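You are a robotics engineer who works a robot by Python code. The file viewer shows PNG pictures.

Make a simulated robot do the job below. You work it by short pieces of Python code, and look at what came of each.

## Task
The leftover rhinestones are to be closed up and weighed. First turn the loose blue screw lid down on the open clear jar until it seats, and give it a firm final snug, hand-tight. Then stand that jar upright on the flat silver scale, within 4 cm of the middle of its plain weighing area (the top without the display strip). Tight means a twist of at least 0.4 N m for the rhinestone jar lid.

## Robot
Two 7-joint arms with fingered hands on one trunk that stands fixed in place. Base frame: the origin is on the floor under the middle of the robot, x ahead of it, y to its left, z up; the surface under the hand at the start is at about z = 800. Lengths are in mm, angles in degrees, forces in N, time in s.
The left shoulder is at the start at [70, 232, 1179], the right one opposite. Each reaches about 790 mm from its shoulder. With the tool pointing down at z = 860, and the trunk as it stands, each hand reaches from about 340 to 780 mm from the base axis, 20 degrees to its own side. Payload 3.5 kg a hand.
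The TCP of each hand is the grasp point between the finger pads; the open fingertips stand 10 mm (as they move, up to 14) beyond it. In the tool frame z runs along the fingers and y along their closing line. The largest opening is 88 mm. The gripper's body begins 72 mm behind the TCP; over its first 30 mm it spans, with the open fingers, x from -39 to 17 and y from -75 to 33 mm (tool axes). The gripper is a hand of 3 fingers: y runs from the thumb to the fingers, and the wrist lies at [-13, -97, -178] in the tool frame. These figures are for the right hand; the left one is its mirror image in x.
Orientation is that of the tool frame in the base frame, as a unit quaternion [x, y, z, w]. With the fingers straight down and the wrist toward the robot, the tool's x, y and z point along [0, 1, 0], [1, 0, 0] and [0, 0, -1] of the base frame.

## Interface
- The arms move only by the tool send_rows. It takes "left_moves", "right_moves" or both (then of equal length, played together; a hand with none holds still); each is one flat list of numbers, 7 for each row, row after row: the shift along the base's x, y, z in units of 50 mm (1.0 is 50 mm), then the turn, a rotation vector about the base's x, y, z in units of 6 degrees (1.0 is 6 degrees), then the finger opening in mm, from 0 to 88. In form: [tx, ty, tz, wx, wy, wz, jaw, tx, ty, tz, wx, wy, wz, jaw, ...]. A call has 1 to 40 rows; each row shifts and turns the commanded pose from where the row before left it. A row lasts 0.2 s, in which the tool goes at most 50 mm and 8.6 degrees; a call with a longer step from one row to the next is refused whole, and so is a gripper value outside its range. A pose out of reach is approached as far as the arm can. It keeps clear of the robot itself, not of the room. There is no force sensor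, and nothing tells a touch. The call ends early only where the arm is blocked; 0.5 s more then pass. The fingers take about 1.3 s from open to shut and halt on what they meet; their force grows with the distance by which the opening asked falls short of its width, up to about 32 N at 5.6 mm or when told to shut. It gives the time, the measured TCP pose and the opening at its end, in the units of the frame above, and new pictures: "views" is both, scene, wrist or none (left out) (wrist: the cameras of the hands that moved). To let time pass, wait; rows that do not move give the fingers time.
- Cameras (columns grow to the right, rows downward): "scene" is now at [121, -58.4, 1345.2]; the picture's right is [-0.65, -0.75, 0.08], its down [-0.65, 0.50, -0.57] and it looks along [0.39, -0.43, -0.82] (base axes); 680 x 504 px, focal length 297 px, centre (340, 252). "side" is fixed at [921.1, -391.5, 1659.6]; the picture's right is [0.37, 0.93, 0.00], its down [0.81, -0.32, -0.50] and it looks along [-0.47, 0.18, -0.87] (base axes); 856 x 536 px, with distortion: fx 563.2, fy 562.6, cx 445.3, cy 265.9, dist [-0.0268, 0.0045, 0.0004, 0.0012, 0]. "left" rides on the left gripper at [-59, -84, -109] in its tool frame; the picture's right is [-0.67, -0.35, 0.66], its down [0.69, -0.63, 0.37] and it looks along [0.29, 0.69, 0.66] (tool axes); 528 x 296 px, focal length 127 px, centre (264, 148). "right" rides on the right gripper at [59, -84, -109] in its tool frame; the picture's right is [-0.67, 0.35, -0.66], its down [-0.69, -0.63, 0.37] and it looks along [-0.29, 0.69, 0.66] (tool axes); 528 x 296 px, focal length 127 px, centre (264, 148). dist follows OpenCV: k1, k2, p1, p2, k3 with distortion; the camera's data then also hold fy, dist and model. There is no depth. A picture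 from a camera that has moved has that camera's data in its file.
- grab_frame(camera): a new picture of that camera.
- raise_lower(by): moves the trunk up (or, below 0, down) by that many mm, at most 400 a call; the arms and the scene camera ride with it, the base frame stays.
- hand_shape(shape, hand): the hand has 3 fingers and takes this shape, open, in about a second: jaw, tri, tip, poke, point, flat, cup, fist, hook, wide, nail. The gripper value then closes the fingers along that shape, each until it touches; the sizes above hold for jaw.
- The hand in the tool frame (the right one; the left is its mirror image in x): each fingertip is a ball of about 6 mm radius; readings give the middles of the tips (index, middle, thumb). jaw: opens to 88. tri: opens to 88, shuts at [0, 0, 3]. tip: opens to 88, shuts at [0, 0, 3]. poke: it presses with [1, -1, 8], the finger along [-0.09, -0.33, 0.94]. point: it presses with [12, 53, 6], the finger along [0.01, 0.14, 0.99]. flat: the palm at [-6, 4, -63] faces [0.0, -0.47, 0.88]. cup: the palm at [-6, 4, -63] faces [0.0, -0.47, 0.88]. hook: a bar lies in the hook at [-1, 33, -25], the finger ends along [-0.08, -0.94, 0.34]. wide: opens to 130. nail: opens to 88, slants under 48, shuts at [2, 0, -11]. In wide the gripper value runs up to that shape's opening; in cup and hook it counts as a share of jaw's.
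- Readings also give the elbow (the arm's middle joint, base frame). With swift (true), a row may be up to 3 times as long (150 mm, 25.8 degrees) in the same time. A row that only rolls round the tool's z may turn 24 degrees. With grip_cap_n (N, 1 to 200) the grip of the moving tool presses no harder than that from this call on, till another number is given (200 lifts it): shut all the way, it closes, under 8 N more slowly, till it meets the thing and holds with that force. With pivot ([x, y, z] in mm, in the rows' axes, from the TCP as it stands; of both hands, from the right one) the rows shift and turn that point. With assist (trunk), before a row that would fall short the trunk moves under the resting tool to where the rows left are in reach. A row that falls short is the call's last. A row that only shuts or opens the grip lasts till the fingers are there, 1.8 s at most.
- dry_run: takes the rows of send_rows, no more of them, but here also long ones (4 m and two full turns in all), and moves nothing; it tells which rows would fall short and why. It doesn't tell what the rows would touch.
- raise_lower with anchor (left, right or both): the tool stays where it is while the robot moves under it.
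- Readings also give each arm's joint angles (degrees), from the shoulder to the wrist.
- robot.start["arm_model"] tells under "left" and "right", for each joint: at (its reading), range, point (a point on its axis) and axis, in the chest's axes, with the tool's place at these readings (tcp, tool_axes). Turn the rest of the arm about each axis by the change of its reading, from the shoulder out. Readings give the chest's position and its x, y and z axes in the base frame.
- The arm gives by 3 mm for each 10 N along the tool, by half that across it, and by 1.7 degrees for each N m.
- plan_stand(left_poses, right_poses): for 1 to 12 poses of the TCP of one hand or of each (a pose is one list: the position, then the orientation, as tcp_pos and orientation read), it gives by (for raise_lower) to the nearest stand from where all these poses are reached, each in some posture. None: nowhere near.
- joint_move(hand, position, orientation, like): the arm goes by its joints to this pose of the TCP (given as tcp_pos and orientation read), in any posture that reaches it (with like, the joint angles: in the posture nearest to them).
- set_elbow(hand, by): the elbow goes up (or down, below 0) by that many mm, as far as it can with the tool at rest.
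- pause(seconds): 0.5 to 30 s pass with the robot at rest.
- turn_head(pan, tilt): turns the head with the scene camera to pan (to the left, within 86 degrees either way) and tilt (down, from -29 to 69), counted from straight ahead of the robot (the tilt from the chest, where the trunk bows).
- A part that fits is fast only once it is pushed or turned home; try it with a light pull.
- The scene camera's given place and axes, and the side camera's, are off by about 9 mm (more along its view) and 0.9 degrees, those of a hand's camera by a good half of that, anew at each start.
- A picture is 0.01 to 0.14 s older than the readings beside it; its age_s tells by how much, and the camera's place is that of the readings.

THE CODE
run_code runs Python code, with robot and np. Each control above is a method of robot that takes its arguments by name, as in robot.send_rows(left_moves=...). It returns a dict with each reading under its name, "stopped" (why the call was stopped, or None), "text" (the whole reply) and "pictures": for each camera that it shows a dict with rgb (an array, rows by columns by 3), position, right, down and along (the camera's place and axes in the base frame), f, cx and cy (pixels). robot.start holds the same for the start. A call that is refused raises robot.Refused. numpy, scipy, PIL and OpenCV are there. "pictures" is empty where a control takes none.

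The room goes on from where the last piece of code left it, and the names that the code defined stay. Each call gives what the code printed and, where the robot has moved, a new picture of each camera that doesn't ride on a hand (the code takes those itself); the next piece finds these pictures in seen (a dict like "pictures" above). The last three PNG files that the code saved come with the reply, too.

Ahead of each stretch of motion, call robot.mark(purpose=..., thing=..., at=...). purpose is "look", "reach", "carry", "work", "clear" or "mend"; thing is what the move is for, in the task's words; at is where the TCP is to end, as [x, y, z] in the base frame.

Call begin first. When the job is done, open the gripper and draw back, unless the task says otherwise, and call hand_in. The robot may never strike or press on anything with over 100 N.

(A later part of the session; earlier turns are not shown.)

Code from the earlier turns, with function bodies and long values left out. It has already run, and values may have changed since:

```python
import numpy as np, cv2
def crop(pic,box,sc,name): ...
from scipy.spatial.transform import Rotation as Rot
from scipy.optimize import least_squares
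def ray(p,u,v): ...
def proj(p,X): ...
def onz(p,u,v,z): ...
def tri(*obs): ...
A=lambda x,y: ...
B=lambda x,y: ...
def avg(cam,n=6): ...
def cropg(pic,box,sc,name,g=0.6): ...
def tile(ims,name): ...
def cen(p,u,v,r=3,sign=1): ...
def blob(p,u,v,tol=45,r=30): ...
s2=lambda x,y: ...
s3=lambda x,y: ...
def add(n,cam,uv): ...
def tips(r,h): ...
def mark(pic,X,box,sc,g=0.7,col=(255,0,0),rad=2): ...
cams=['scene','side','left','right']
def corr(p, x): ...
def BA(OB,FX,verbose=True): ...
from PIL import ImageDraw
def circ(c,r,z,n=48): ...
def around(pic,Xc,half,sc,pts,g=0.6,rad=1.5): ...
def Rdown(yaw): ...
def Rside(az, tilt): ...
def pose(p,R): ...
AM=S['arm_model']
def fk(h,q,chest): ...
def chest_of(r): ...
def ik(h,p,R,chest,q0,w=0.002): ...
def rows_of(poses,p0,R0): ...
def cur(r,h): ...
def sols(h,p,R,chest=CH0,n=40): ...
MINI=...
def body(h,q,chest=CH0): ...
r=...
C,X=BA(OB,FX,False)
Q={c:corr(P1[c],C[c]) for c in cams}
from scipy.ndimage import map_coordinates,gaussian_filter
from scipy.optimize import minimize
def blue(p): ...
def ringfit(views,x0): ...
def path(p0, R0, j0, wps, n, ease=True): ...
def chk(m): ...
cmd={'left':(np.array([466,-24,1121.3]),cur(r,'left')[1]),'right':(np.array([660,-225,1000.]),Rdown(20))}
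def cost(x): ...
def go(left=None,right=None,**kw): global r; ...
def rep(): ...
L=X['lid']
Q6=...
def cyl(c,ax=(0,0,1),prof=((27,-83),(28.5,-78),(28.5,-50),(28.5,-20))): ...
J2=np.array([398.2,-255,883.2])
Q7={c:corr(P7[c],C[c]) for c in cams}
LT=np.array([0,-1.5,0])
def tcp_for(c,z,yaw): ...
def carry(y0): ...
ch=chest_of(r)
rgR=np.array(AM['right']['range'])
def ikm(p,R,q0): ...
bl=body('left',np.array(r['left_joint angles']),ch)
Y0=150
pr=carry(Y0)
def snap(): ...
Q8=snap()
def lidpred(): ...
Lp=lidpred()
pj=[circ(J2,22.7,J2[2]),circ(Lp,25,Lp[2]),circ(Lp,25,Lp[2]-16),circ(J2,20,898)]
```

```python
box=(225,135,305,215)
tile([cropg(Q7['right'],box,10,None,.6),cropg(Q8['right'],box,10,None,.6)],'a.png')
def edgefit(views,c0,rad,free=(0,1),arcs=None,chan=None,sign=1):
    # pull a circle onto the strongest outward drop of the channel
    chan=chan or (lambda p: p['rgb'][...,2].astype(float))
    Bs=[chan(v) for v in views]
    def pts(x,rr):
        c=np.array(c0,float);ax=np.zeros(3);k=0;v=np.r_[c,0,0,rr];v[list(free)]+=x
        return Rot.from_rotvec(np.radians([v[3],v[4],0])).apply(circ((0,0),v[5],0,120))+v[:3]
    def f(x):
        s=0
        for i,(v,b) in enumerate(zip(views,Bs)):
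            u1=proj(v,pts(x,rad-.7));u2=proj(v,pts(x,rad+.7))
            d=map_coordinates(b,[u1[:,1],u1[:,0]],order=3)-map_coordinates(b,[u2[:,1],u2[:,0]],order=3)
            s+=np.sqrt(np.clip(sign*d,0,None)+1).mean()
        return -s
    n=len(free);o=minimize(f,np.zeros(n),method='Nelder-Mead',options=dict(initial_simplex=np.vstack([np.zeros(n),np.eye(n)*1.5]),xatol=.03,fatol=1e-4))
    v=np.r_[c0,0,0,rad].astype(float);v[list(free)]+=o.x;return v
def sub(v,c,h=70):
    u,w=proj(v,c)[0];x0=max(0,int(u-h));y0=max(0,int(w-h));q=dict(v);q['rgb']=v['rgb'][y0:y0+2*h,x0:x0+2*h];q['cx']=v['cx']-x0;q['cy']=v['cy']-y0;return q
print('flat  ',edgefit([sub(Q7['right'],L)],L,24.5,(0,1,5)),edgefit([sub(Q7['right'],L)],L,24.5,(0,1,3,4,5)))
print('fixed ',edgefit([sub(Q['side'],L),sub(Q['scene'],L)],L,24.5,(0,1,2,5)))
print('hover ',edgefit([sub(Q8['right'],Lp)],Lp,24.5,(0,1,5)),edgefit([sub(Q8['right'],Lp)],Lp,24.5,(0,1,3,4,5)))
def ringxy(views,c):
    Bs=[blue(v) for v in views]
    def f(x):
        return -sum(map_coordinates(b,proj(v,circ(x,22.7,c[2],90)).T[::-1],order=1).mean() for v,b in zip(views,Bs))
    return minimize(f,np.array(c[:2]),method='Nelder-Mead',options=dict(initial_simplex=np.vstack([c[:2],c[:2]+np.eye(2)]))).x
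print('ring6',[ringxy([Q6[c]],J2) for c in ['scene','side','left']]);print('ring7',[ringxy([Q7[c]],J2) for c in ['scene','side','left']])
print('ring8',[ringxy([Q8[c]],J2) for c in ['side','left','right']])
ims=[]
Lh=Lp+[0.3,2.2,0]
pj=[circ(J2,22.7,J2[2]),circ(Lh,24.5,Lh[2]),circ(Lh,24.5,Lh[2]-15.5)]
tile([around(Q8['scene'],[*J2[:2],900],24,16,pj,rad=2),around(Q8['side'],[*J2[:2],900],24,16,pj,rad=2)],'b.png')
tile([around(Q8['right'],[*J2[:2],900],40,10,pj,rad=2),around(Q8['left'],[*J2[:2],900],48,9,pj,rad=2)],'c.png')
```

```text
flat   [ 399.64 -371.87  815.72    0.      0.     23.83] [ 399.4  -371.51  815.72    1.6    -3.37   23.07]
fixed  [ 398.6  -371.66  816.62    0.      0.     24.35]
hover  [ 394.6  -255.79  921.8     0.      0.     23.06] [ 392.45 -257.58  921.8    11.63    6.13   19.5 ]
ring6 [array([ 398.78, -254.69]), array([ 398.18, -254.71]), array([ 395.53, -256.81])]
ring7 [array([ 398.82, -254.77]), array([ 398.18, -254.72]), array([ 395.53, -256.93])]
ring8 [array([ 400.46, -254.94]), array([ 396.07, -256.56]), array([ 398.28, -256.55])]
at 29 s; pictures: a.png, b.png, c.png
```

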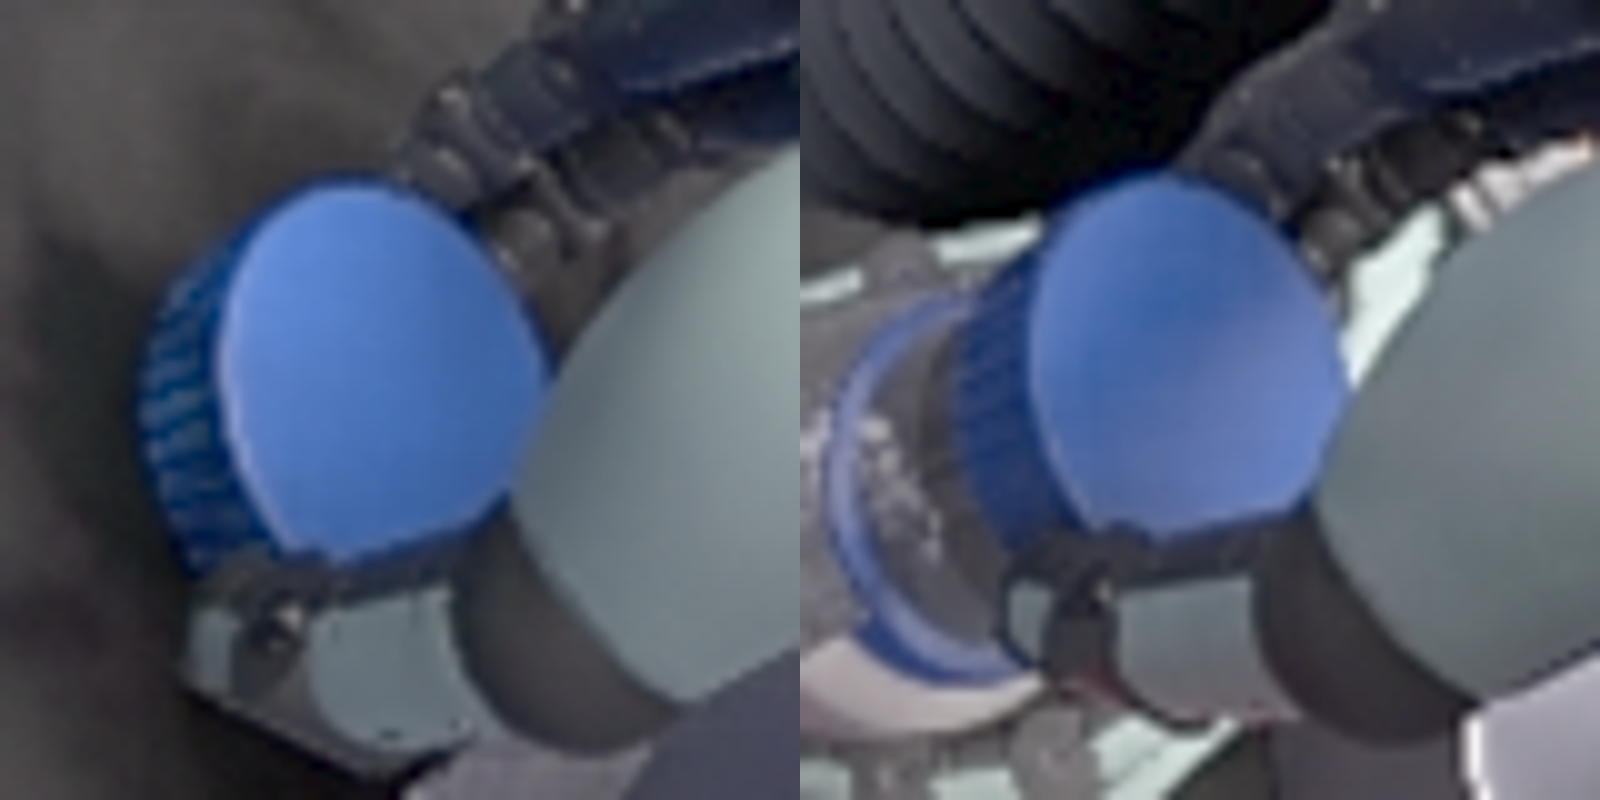

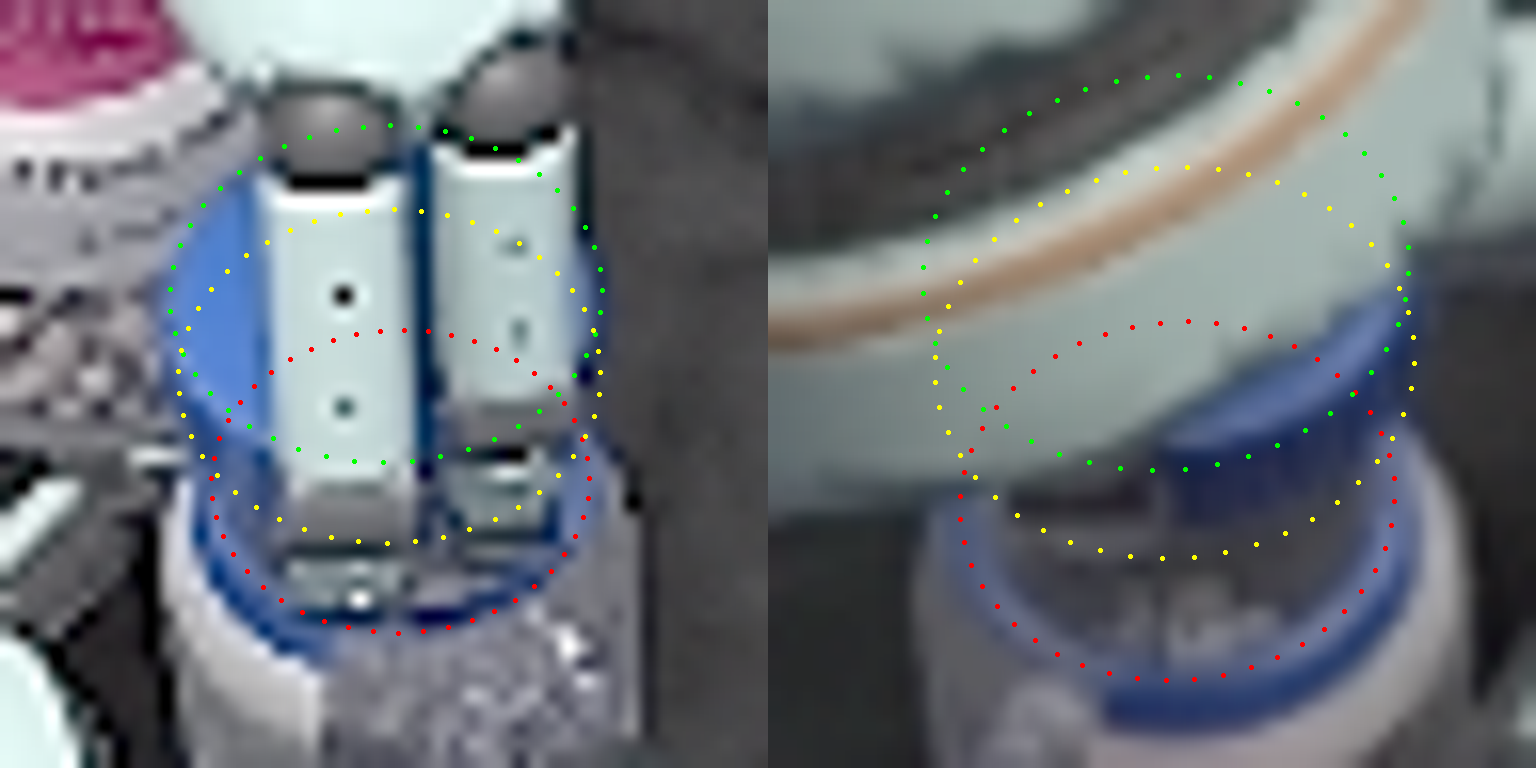

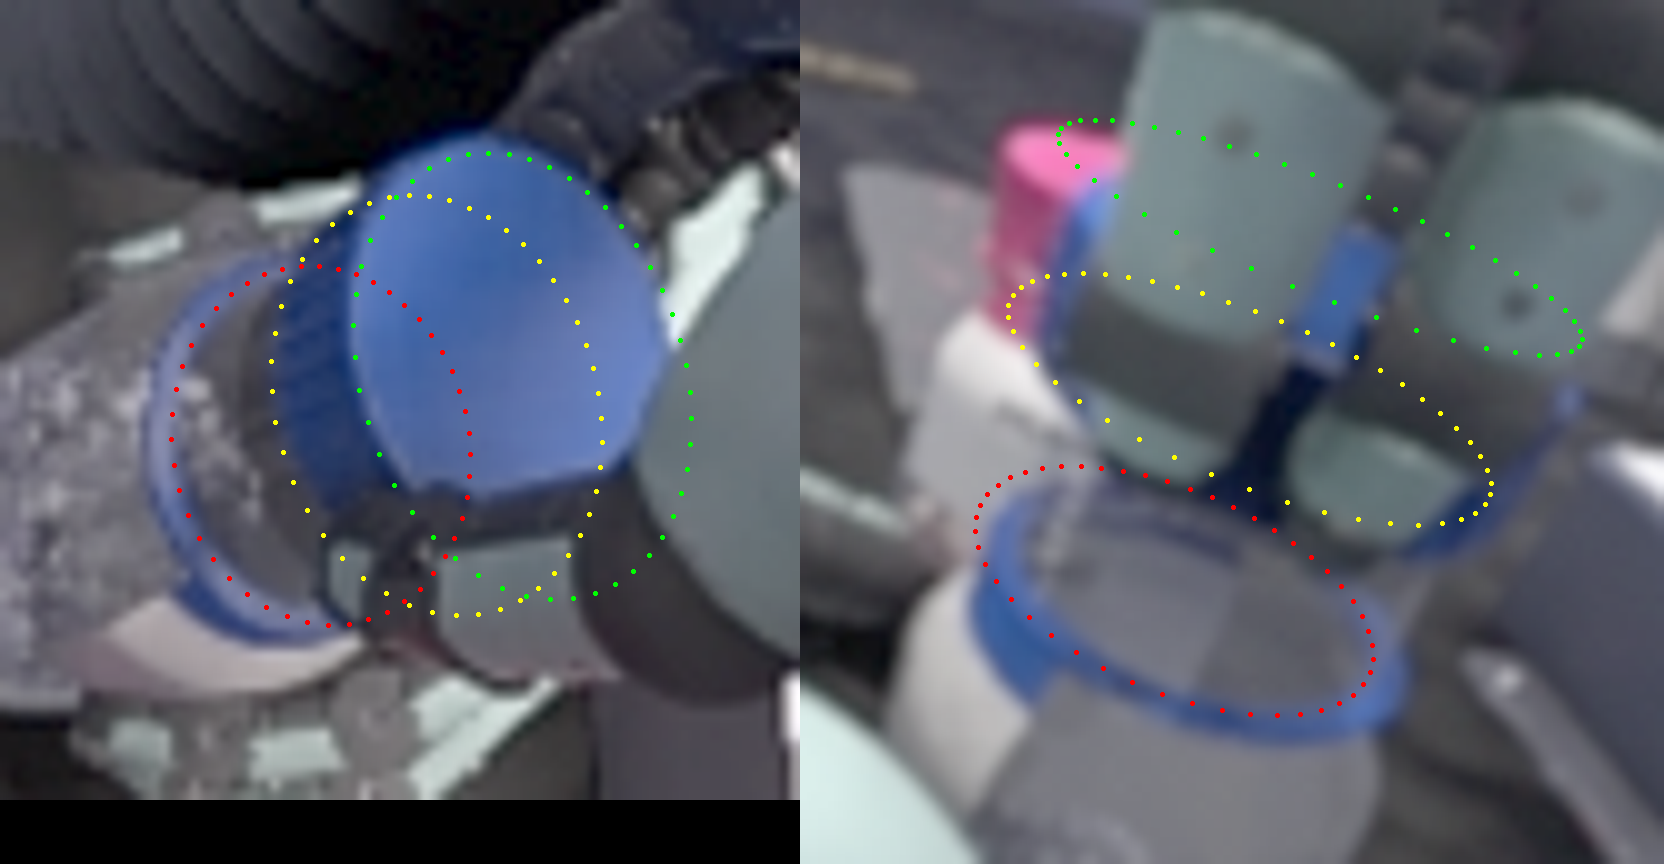

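```python
def lidpts(v,rad,dz,t):
    R=Rot.from_rotvec(np.radians([v[3],v[4],0]));return R.apply(np.stack([rad*np.cos(t),rad*np.sin(t),np.full(len(t),dz)],1))+v[:3]
def edges(view,v,rad,dz,t,span=3.5,thr=4):
    a=view['rgb'].astype(float);b=a[...,2]*1.0
    bl=a[...,2]-a[...,0]
    u=proj(view,lidpts(v,rad,dz,t));u2=proj(view,lidpts(v,rad,dz,t+.01));tn=u2-u;tn/=np.linalg.norm(tn,axis=1)[:,None]
    n=np.stack([tn[:,1],-tn[:,0]],1);c=proj(view,lidpts(v,0,dz,t[:1]))[0];n*=np.sign(((u-c)*n).sum(1))[:,None]
    s=np.arange(-span,span+.01,.1);out=[]
    for i in range(len(t)):
        pp=u[i]+s[:,None]*n[i]
        pr_=np.stack([map_coordinates(a[...,k],[pp[:,1],pp[:,0]],order=3) for k in range(3)],1)
        g=np.linalg.norm(np.gradient(pr_,axis=0),axis=1)*10;k=g.argmax()
        if 2<k<len(s)-3 and g[k]>thr: out.append((t[i],pp[k],n[i]))
    return out
def fitlid(obs,v0,free,prior=None):
    tt=np.linspace(0,2*np.pi,720)
    def f(x):
        v=np.array(v0,float);v[list(free)]=x;res=[]
        for view,dz,E in obs:
            u=proj(view,lidpts(v,v[5],dz*v[6],tt))
            for t,p,n in E:
                k=np.linalg.norm(u-p,axis=1).argmin();res.append((u[k]-p)@n)
        if prior is not None: res+=list(prior(v))
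        return np.array(res)
    o=least_squares(f,np.array(v0,float)[list(free)],loss='soft_l1',f_scale=.3,diff_step=None,x_scale=1.0,jac='3-point')
    v=np.array(v0,float);v[list(free)]=o.x
    return v,np.sqrt(np.mean(o.fun**2)),np.sqrt(np.diag(np.linalg.pinv(o.jac.T@o.jac)))*0.3
def showE(view,c,Es,half=36,sc=11):
    u,v=proj(view,c)[0];box=(int(u-half),int(v-half),int(u+half),int(v+half));im=cropg(view,box,sc,None,.6);d=ImageDraw.Draw(im)
    for E in Es:
        for t,p,n in E: x=(p[0]+.5-box[0])*sc;y=(p[1]+.5-box[1])*sc;d.ellipse((x-2,y-2,x+2,y+2),fill=(255,0,0))
    return im
v7=np.array([399.5,-371.8,816,0,0,24.2,15.5]);v8=np.array([395.6,-255.3,922.5,0,0,24.2,15.5])
ta=np.radians(np.arange(-40,165,4.));tb=np.radians(np.arange(95,160,4.))
V7=sub(Q7['right'],L);V8=sub(Q8['right'],Lp)
E7=[edges(V7,v7,24.2,0,ta+np.radians(25),2.5),edges(V7,v7,24.2,-15.5,tb+np.radians(25),2.5)]
E8=[edges(V8,v8,24.2,0,ta+np.radians(150),2.5),edges(V8,v8,24.2,-15.5,tb+np.radians(150),2.5)]
tile([showE(V7,L,E7),showE(V8,Lp,E8)],'a.png')
f7=fitlid([(V7,0,E7[0]),(V7,-1,E7[1])],v7,(0,1,5,6));print(f7)
print(fitlid([(V7,0,E7[0]),(V7,-1,E7[1])],f7[0],(0,1,2,3,4)))
v8[5:]=f7[0][5:];print(fitlid([(V8,0,E8[0]),(V8,-1,E8[1])],v8,(0,1,2,3,4)))
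print(fitlid([(V8,0,E8[0]),(V8,-1,E8[1])],v8,(0,1,3,4)))
```

```text
(array([ 399.62, -372.79,  816.  ,    0.  ,    0.  ,   24.42,   14.59]), np.float64(0.30388208963203117), array([0.1 , 0.15, 0.13, 0.23]))
(array([ 399.62, -372.79,  816.  ,   -0.  ,   -0.  ,   24.42,   14.59]), np.float64(0.3039393765222917), array([0.25, 0.08, 0.34, 0.62, 0.29]))
(array([ 395.61, -254.54,  922.13,    0.02,   -2.23,   24.42,   14.59]), np.float64(0.704724837335716), array([0.46, 0.62, 0.98, 0.61, 0.87]))
(array([ 395.79, -254.79,  922.5 ,   -0.04,   -2.44,   24.42,   14.59]), np.float64(0.7000908980806909), array([0.13, 0.13, 0.61, 0.58]))
at 29 s; pictures: a.png
```

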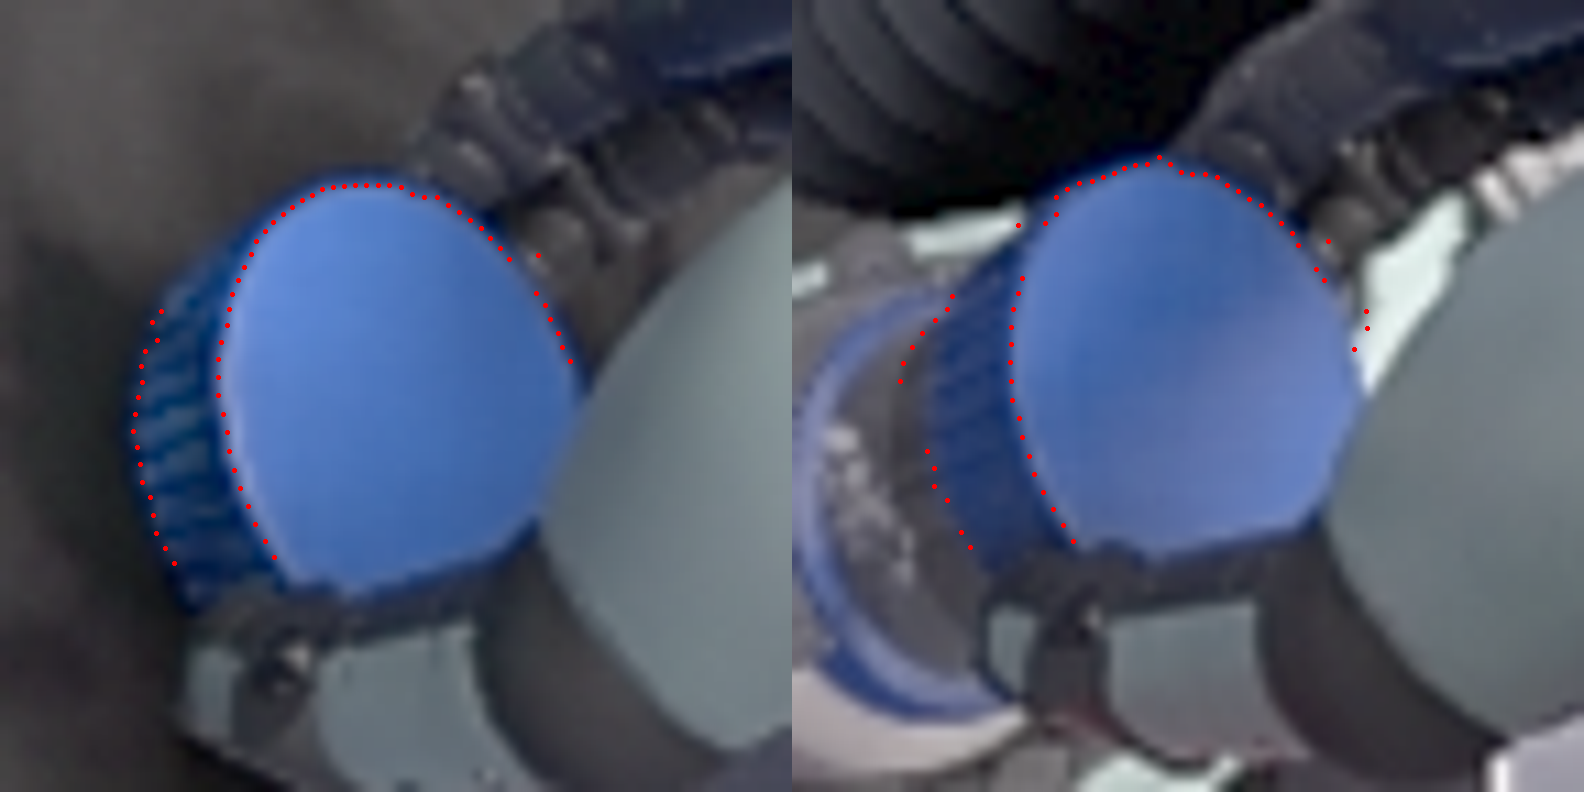

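```python
# lid frame in the tool: tilt that levels it, and its middle
TILT=Rdown(150).inv()*Rot.from_rotvec(np.radians([0,2.2,0]))*Rdown(150)
pc=cmd['right'][0]+np.array([2.3,-1.2,0])
CEN=pc+Rdown(150).apply([0,-1.0,0]); print(CEN)
def lp(z,yaw,c=None,tilt=True):
    c=CEN if c is None else c
    R=Rdown(yaw)*TILT if tilt else Rdown(yaw);o=R.apply([0,-1.0,0]);return np.array([c[0]-o[0],c[1]-o[1],z]),R
pr=[(*lp(z,150),0) for z in [914,910.5,907,904,901.5,899.5]]
robot.mark(purpose='carry',thing='blue screw lid',at=[float(v) for v in pr[-1][0]])
go(right=pr)
Q9=snap()
def view(Qx,ztop,c=(398.4,-254.8)):
    pj=[circ(c,22.7,883.3),circ(c,24.4,ztop),circ(c,24.4,ztop-15)]
    tile([around(Qx['right'],[*c,890],45,9,pj,rad=2),around(Qx['left'],[*c,880],55,8,pj,rad=2)],'a.png')
    tile([around(Qx['scene'],[*c,880],28,14,pj,rad=2),around(Qx['side'],[*c,880],32,12,pj,rad=2)],'b.png')
view(Q9,cur(r,'right')[0][2]+6.2)
```

```text
[ 400.07 -255.95  916.  ]
t 30.3 stopped None
left [ 397.6 -260.1  837.6] dpos [-1.32  0.31 -0.4 ] drot [ 0.2  -0.09  0.05] gap 43.1 [[-5.4, 31.5, 3.4], [7.4, 33.6, 3.1], [1.1, -28.6, 2.0]] [46.8, -1.7, -73.2, 82.4, -8.2, -57.6, 155.8]
right [ 399.4 -254.5  906.6] dpos [0.2  0.95 7.1 ] drot [ 0.05 -0.45  0.  ] gap 39.0 [[5.7, 25.6, 3.3], [-9.2, 26.2, 2.7], [0.2, -26.9, 2.2]] [61.9, 65.2, -57.8, 95.7, 158.1, -120.6, -65.4]
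at 30 s; pictures: scene, side, a.png, b.png
```

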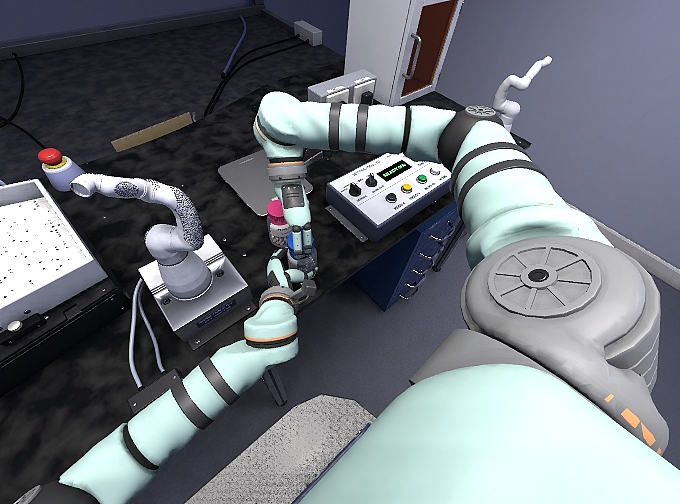

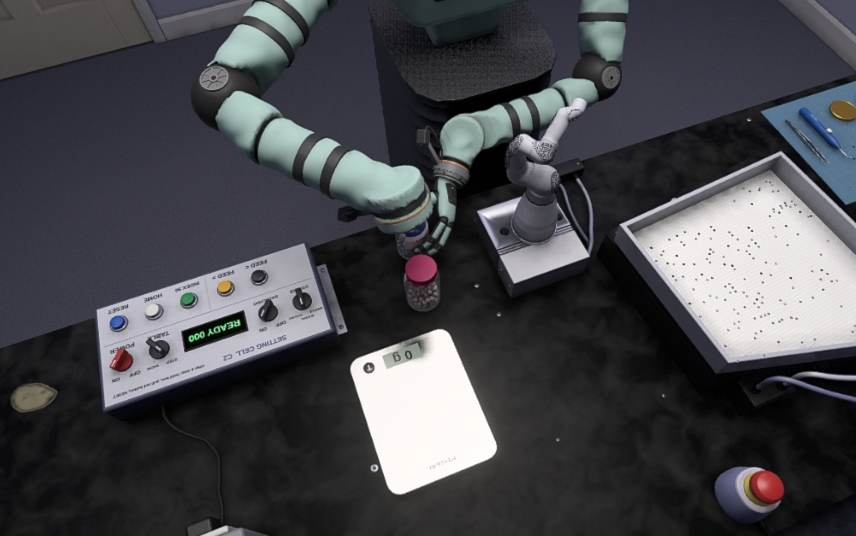

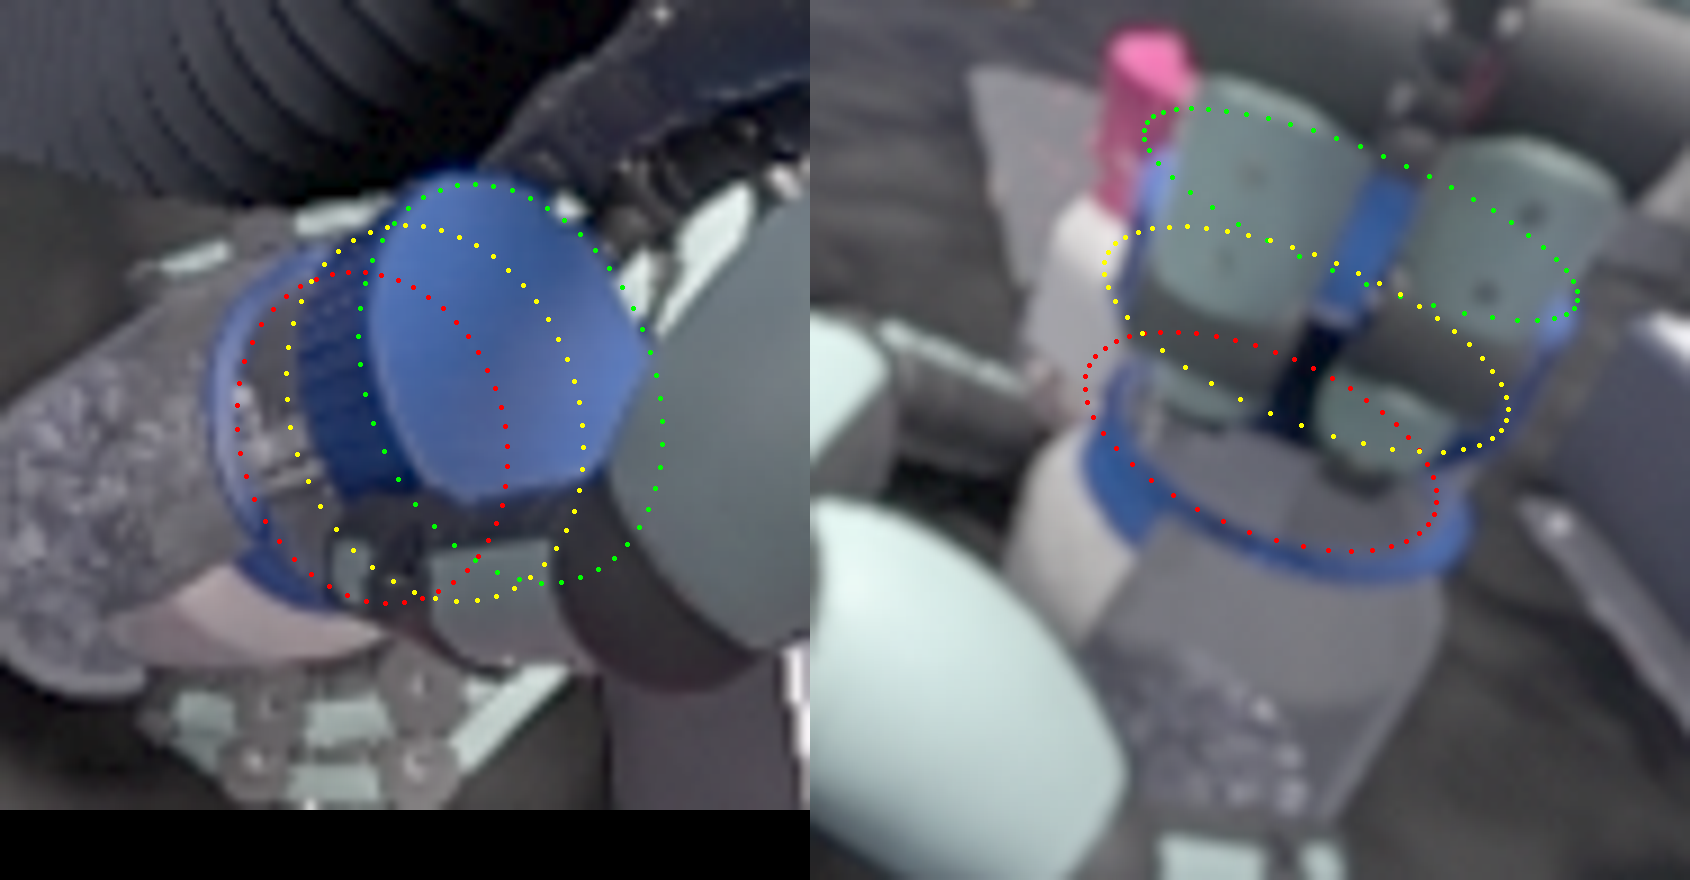

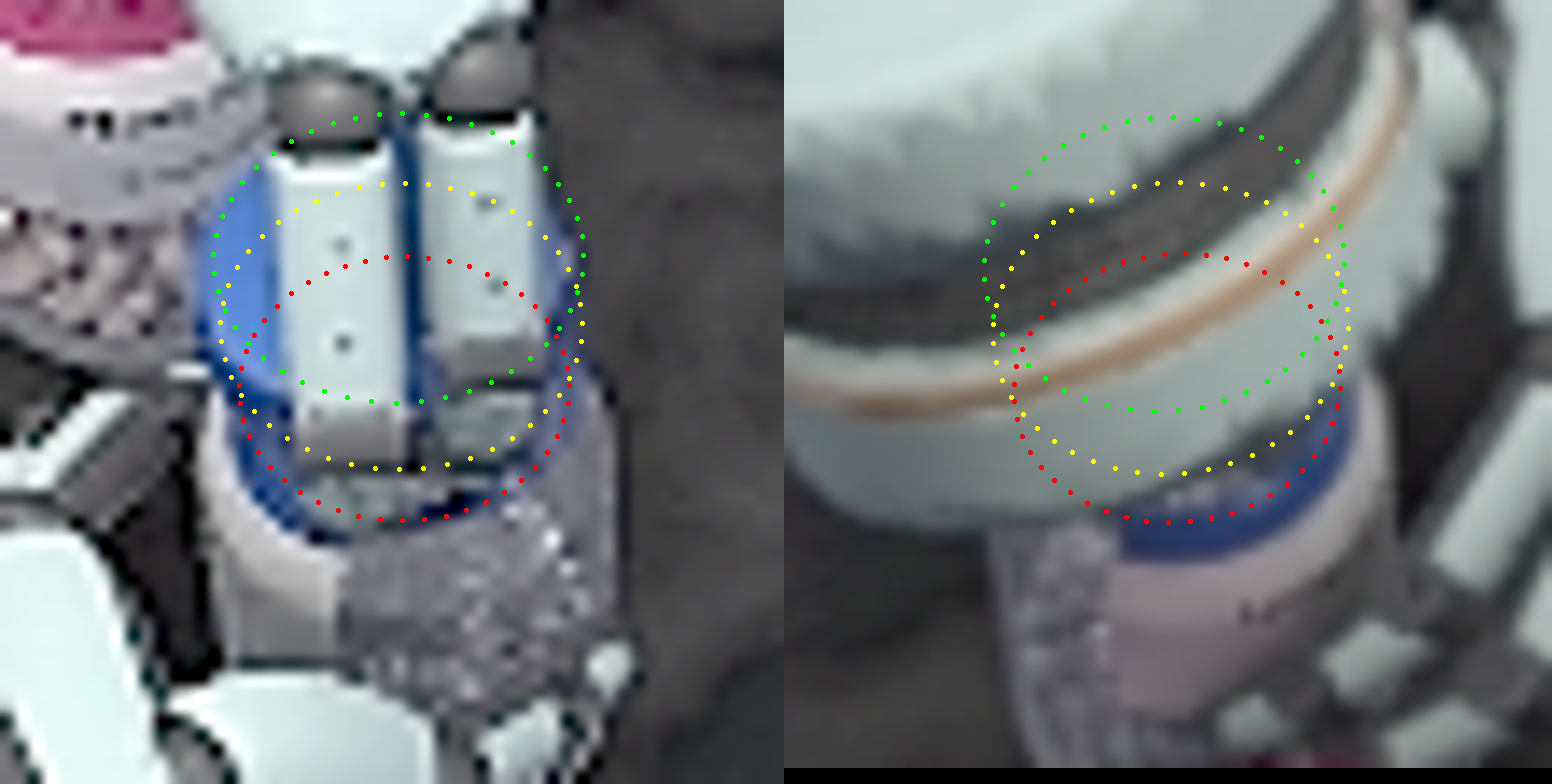

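```python
def chan_edges(view,c,rad,t,chan,span=4,sign=-1,thr=3):
    v=np.r_[c,0,0];u=proj(view,lidpts(v,rad,0,t));u2=proj(view,lidpts(v,rad,0,t+.01));tn=u2-u;tn/=np.linalg.norm(tn,axis=1)[:,None]
    n=np.stack([tn[:,1],-tn[:,0]],1);cc=proj(view,c)[0];n*=np.sign(((u-cc)*n).sum(1))[:,None]
    s=np.arange(-span,span+.01,.1);out=[]
    for i in range(len(t)):
        pp=u[i]+s[:,None]*n[i];pr_=map_coordinates(chan,[pp[:,1],pp[:,0]],order=3)
        g=pr_ if sign==0 else sign*np.gradient(pr_)*10;k=g.argmax()
        if 2<k<len(s)-3 and g[k]>thr: out.append((t[i],pp[k],n[i]))
    return out
VL=Q6['left'];JR=np.array([398.4,-254.75,883.4])
tt=np.radians(np.arange(0,360,8.))
aL=VL['rgb'].astype(float)
Er=chan_edges(VL,JR,22.7,tt,gaussian_filter(aL[...,2],.5),span=5,sign=0,thr=100)
El=chan_edges(VL,np.array([398.5,-371.7,816.2]),24.4,tt,aL[...,2],span=3.5)
Ep=chan_edges(VL,X['pink'],24.4,tt,aL[...,0],span=3.5)
tile([showE(VL,JR,[Er],36,10),showE(VL,L,[El],25,12),showE(VL,X['pink'],[Ep],25,12)],'a.png')
allp=np.array([X[n] for n in X])
for c,nm in (('left','b.png'),('right','c.png')):
    mark(Q9[c] if c=='right' else VL,allp[((allp-Q9[c]['position'])@Q9[c]['along'])>20],(0,0,528,296),3,.6).save(nm)
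```

```text
at 30 s; pictures: a.png, b.png, c.png
```

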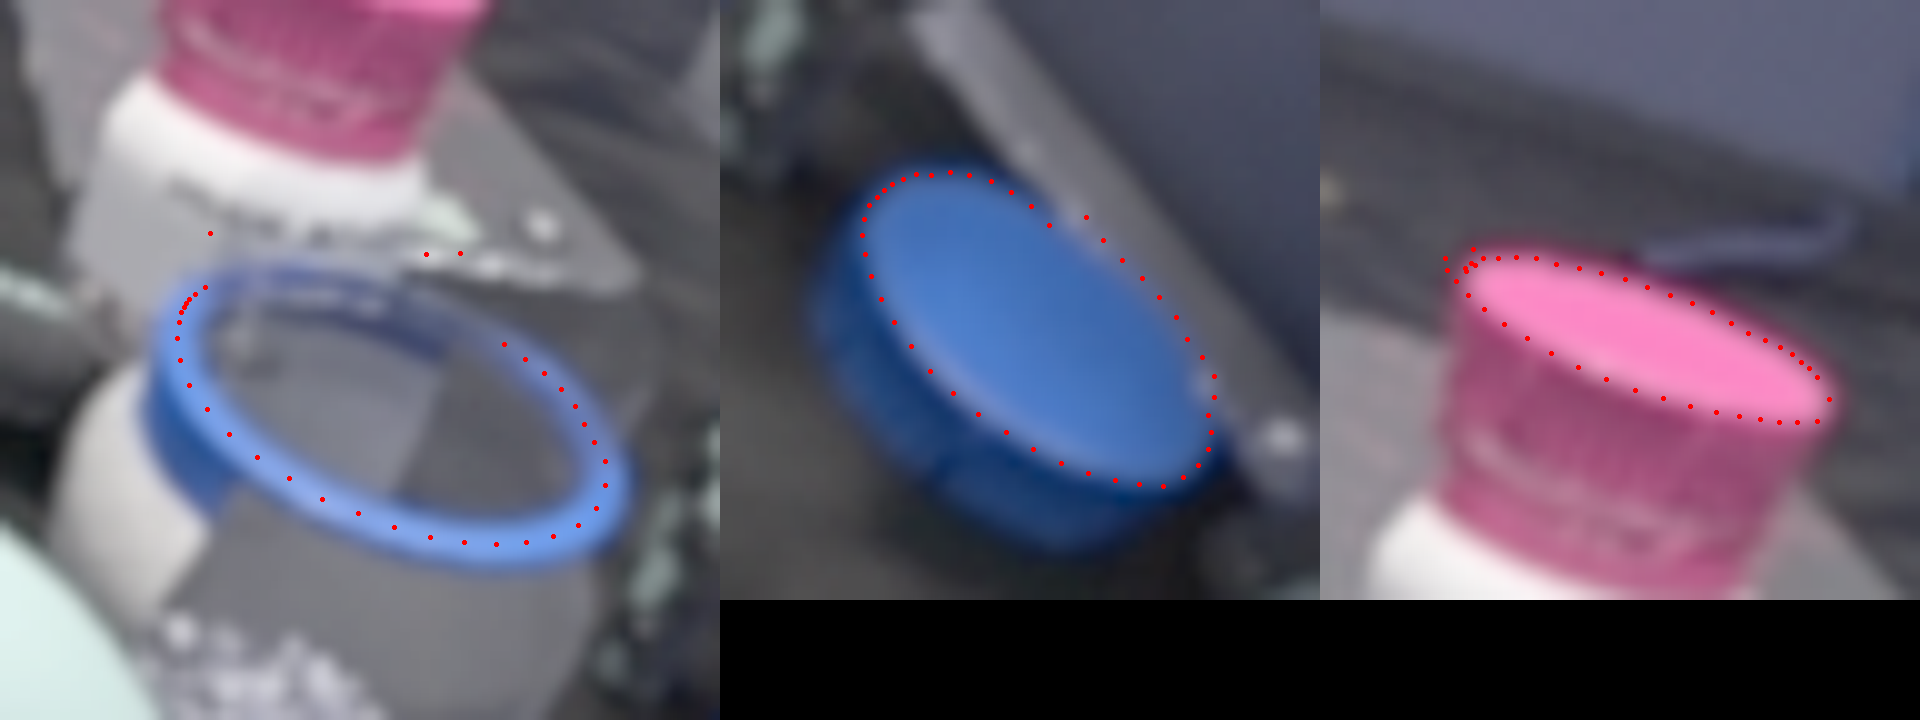

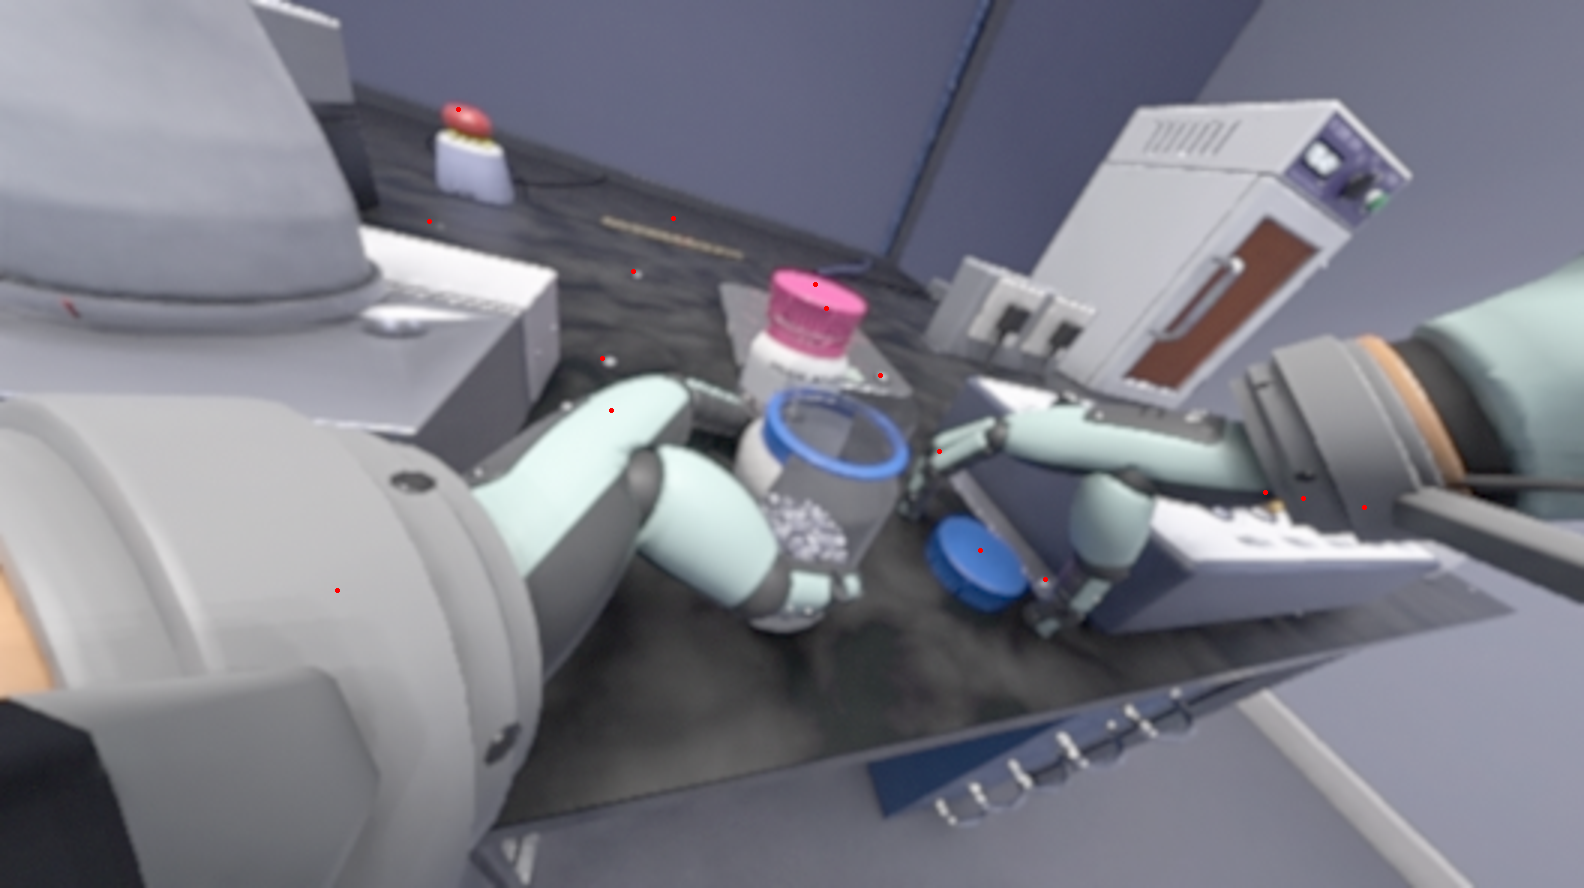

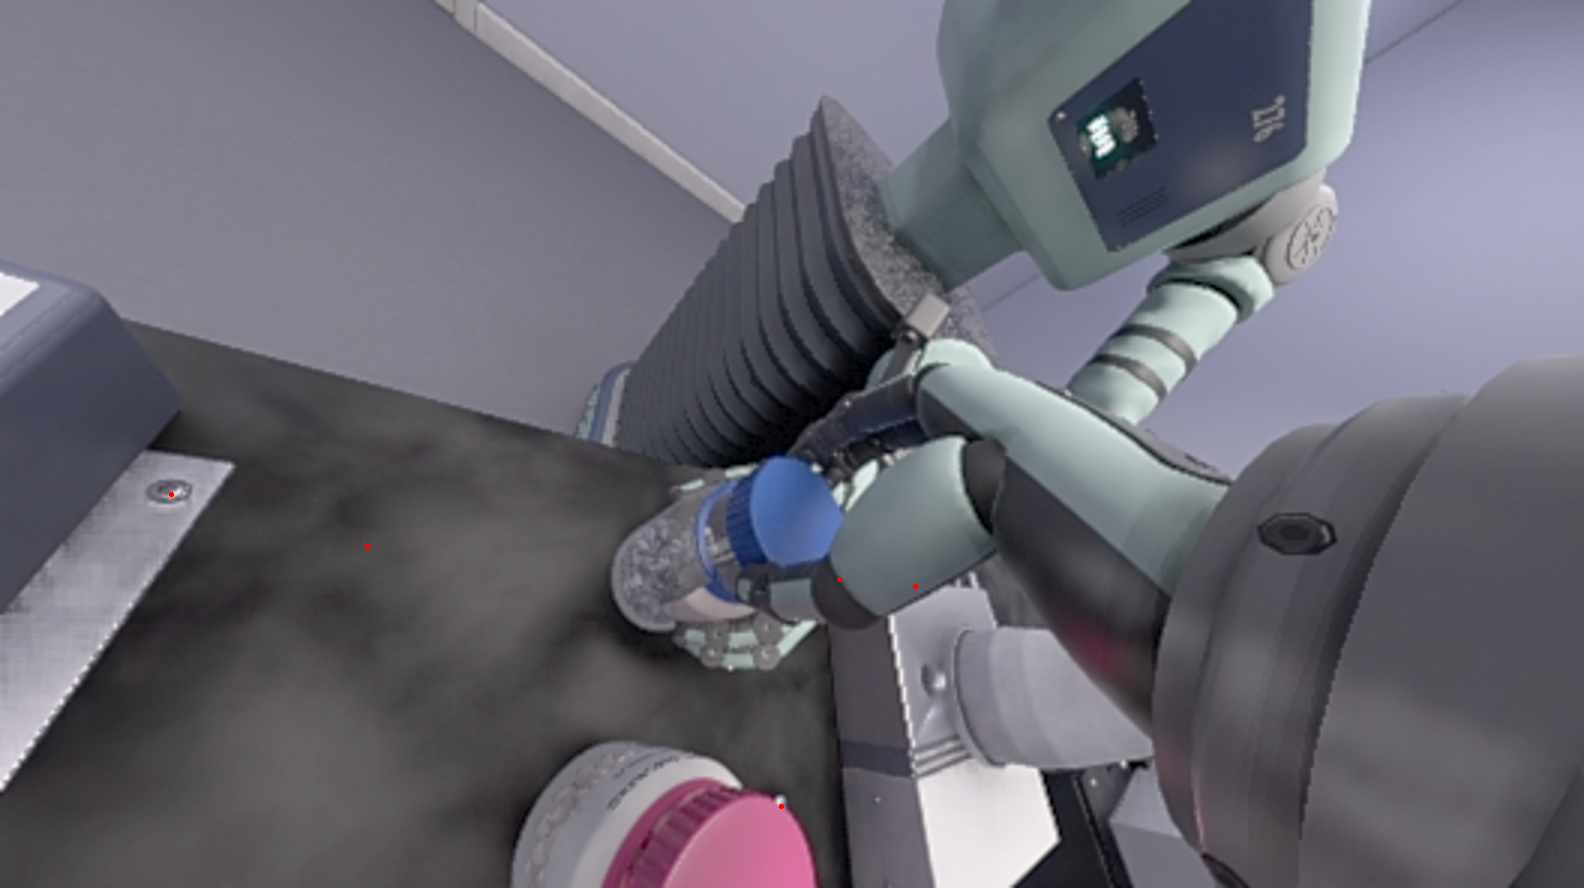

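```python
def circres(view,c,rad,E):
    u=proj(view,circ(c,rad,c[2],720));return np.array([(u[np.linalg.norm(u-p,axis=1).argmin()]-p)@n for t,p,n in E])
def localfit(view,pts,circs,sig=(3,3,3,.5,.5,.5,.003)):
    def mk(x): q=corr(view,x[:6]);q['f']=view['f']*(1+x[6]);return q
    def f(x):
        q=mk(x);res=[x/np.array(sig)]
        for Xw,uv,s in pts: res.append((proj(q,Xw)[0]-uv)/s)
        for c,rad,E,s in circs: res.append(circres(q,c,rad,E)/s)
        return np.concatenate(res)
    o=least_squares(f,np.zeros(7),loss='soft_l1',jac='3-point');q=mk(o.x)
    print('x',o.x,[np.round(proj(q,Xw)[0]-uv,1).tolist() for Xw,uv,s in pts],[np.round(np.median(np.abs(circres(q,c,rad,E))),2) for c,rad,E,s in circs]);return o.x,mk
def app(view,x): q=corr(view,x[:6]);q['f']=view['f']*(1+x[6]);return q
ptsL=[(X['s1'],cen(VL,*s3(609,360)),.5),(X['s4'],cen(VL,*s3(637,273),r=2),.5),(X['s5'],cen(VL,*s3(440,226),r=2),.7),(X['sc2'],cen(VL,*s3(1044,585),r=2),.7),(X['tare'],cen(VL,*s3(884,377),r=2),.7)]
Er2=[e for e in Er if e[1][1]>proj(VL,JR)[0][1]-9]
xl,_=localfit(VL,ptsL,[(JR,22.7,Er2,1.0),(np.array([398.5,-371.7,816.2]),24.4,El,1.2),(X['pink'],24.4,Ep,1.2)])
VR=Q9['right'];aR=VR['rgb'].astype(float)
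ErR=chan_edges(VR,JR,22.7,np.radians(np.arange(200,350,6.)),gaussian_filter(aR[...,2],.5),span=4,sign=0,thr=60)
EpR=chan_edges(VR,X['pink'],24.4,np.radians(np.arange(90,260,6.)),aR[...,0],span=6)
tile([showE(VR,JR,[ErR],36,11),showE(VR,X['pink']+[-20,0,0],[EpR],50,8)],'a.png')
ptsR=[(X['s2'],cen(VR,*s3(782,800),r=2),.7),(X['sc2'],s3(169,491),1.0)]
xr,_=localfit(VR,ptsR,[(JR,22.7,ErR,1.0),(X['pink'],24.4,EpR,1.5)])
Q9b={'left':app(Q9['left'],xl),'right':app(Q9['right'],xr),'scene':Q9['scene'],'side':Q9['side']}
c=JR;zt=912.8
pj=[circ(c,22.7,883.4),circ(c,24.4,zt),circ(c,24.4,zt-15)]
around(Q9b['left'],[*c[:2],897],40,14,pj,rad=2).save('b.png');around(Q9b['right'],[*c[:2],897],34,16,pj,rad=2).save('c.png')
```

```text
x [-2.25 -2.25 -2.59 -0.05 -0.15 -0.27 -0.  ] [[-0.0, -0.0], [0.5, -0.0], [-0.8, -0.8], [0.9, -0.5], [0.0, 0.6]] [np.float64(0.13), np.float64(0.49), np.float64(0.62)]
x [ 2.07 -0.31  1.04 -0.47 -0.14  0.12 -0.  ] [[0.1, 0.4], [-1.9, 1.1]] [np.float64(0.38), np.float64(0.27)]
at 30 s; pictures: a.png, b.png, c.png
```

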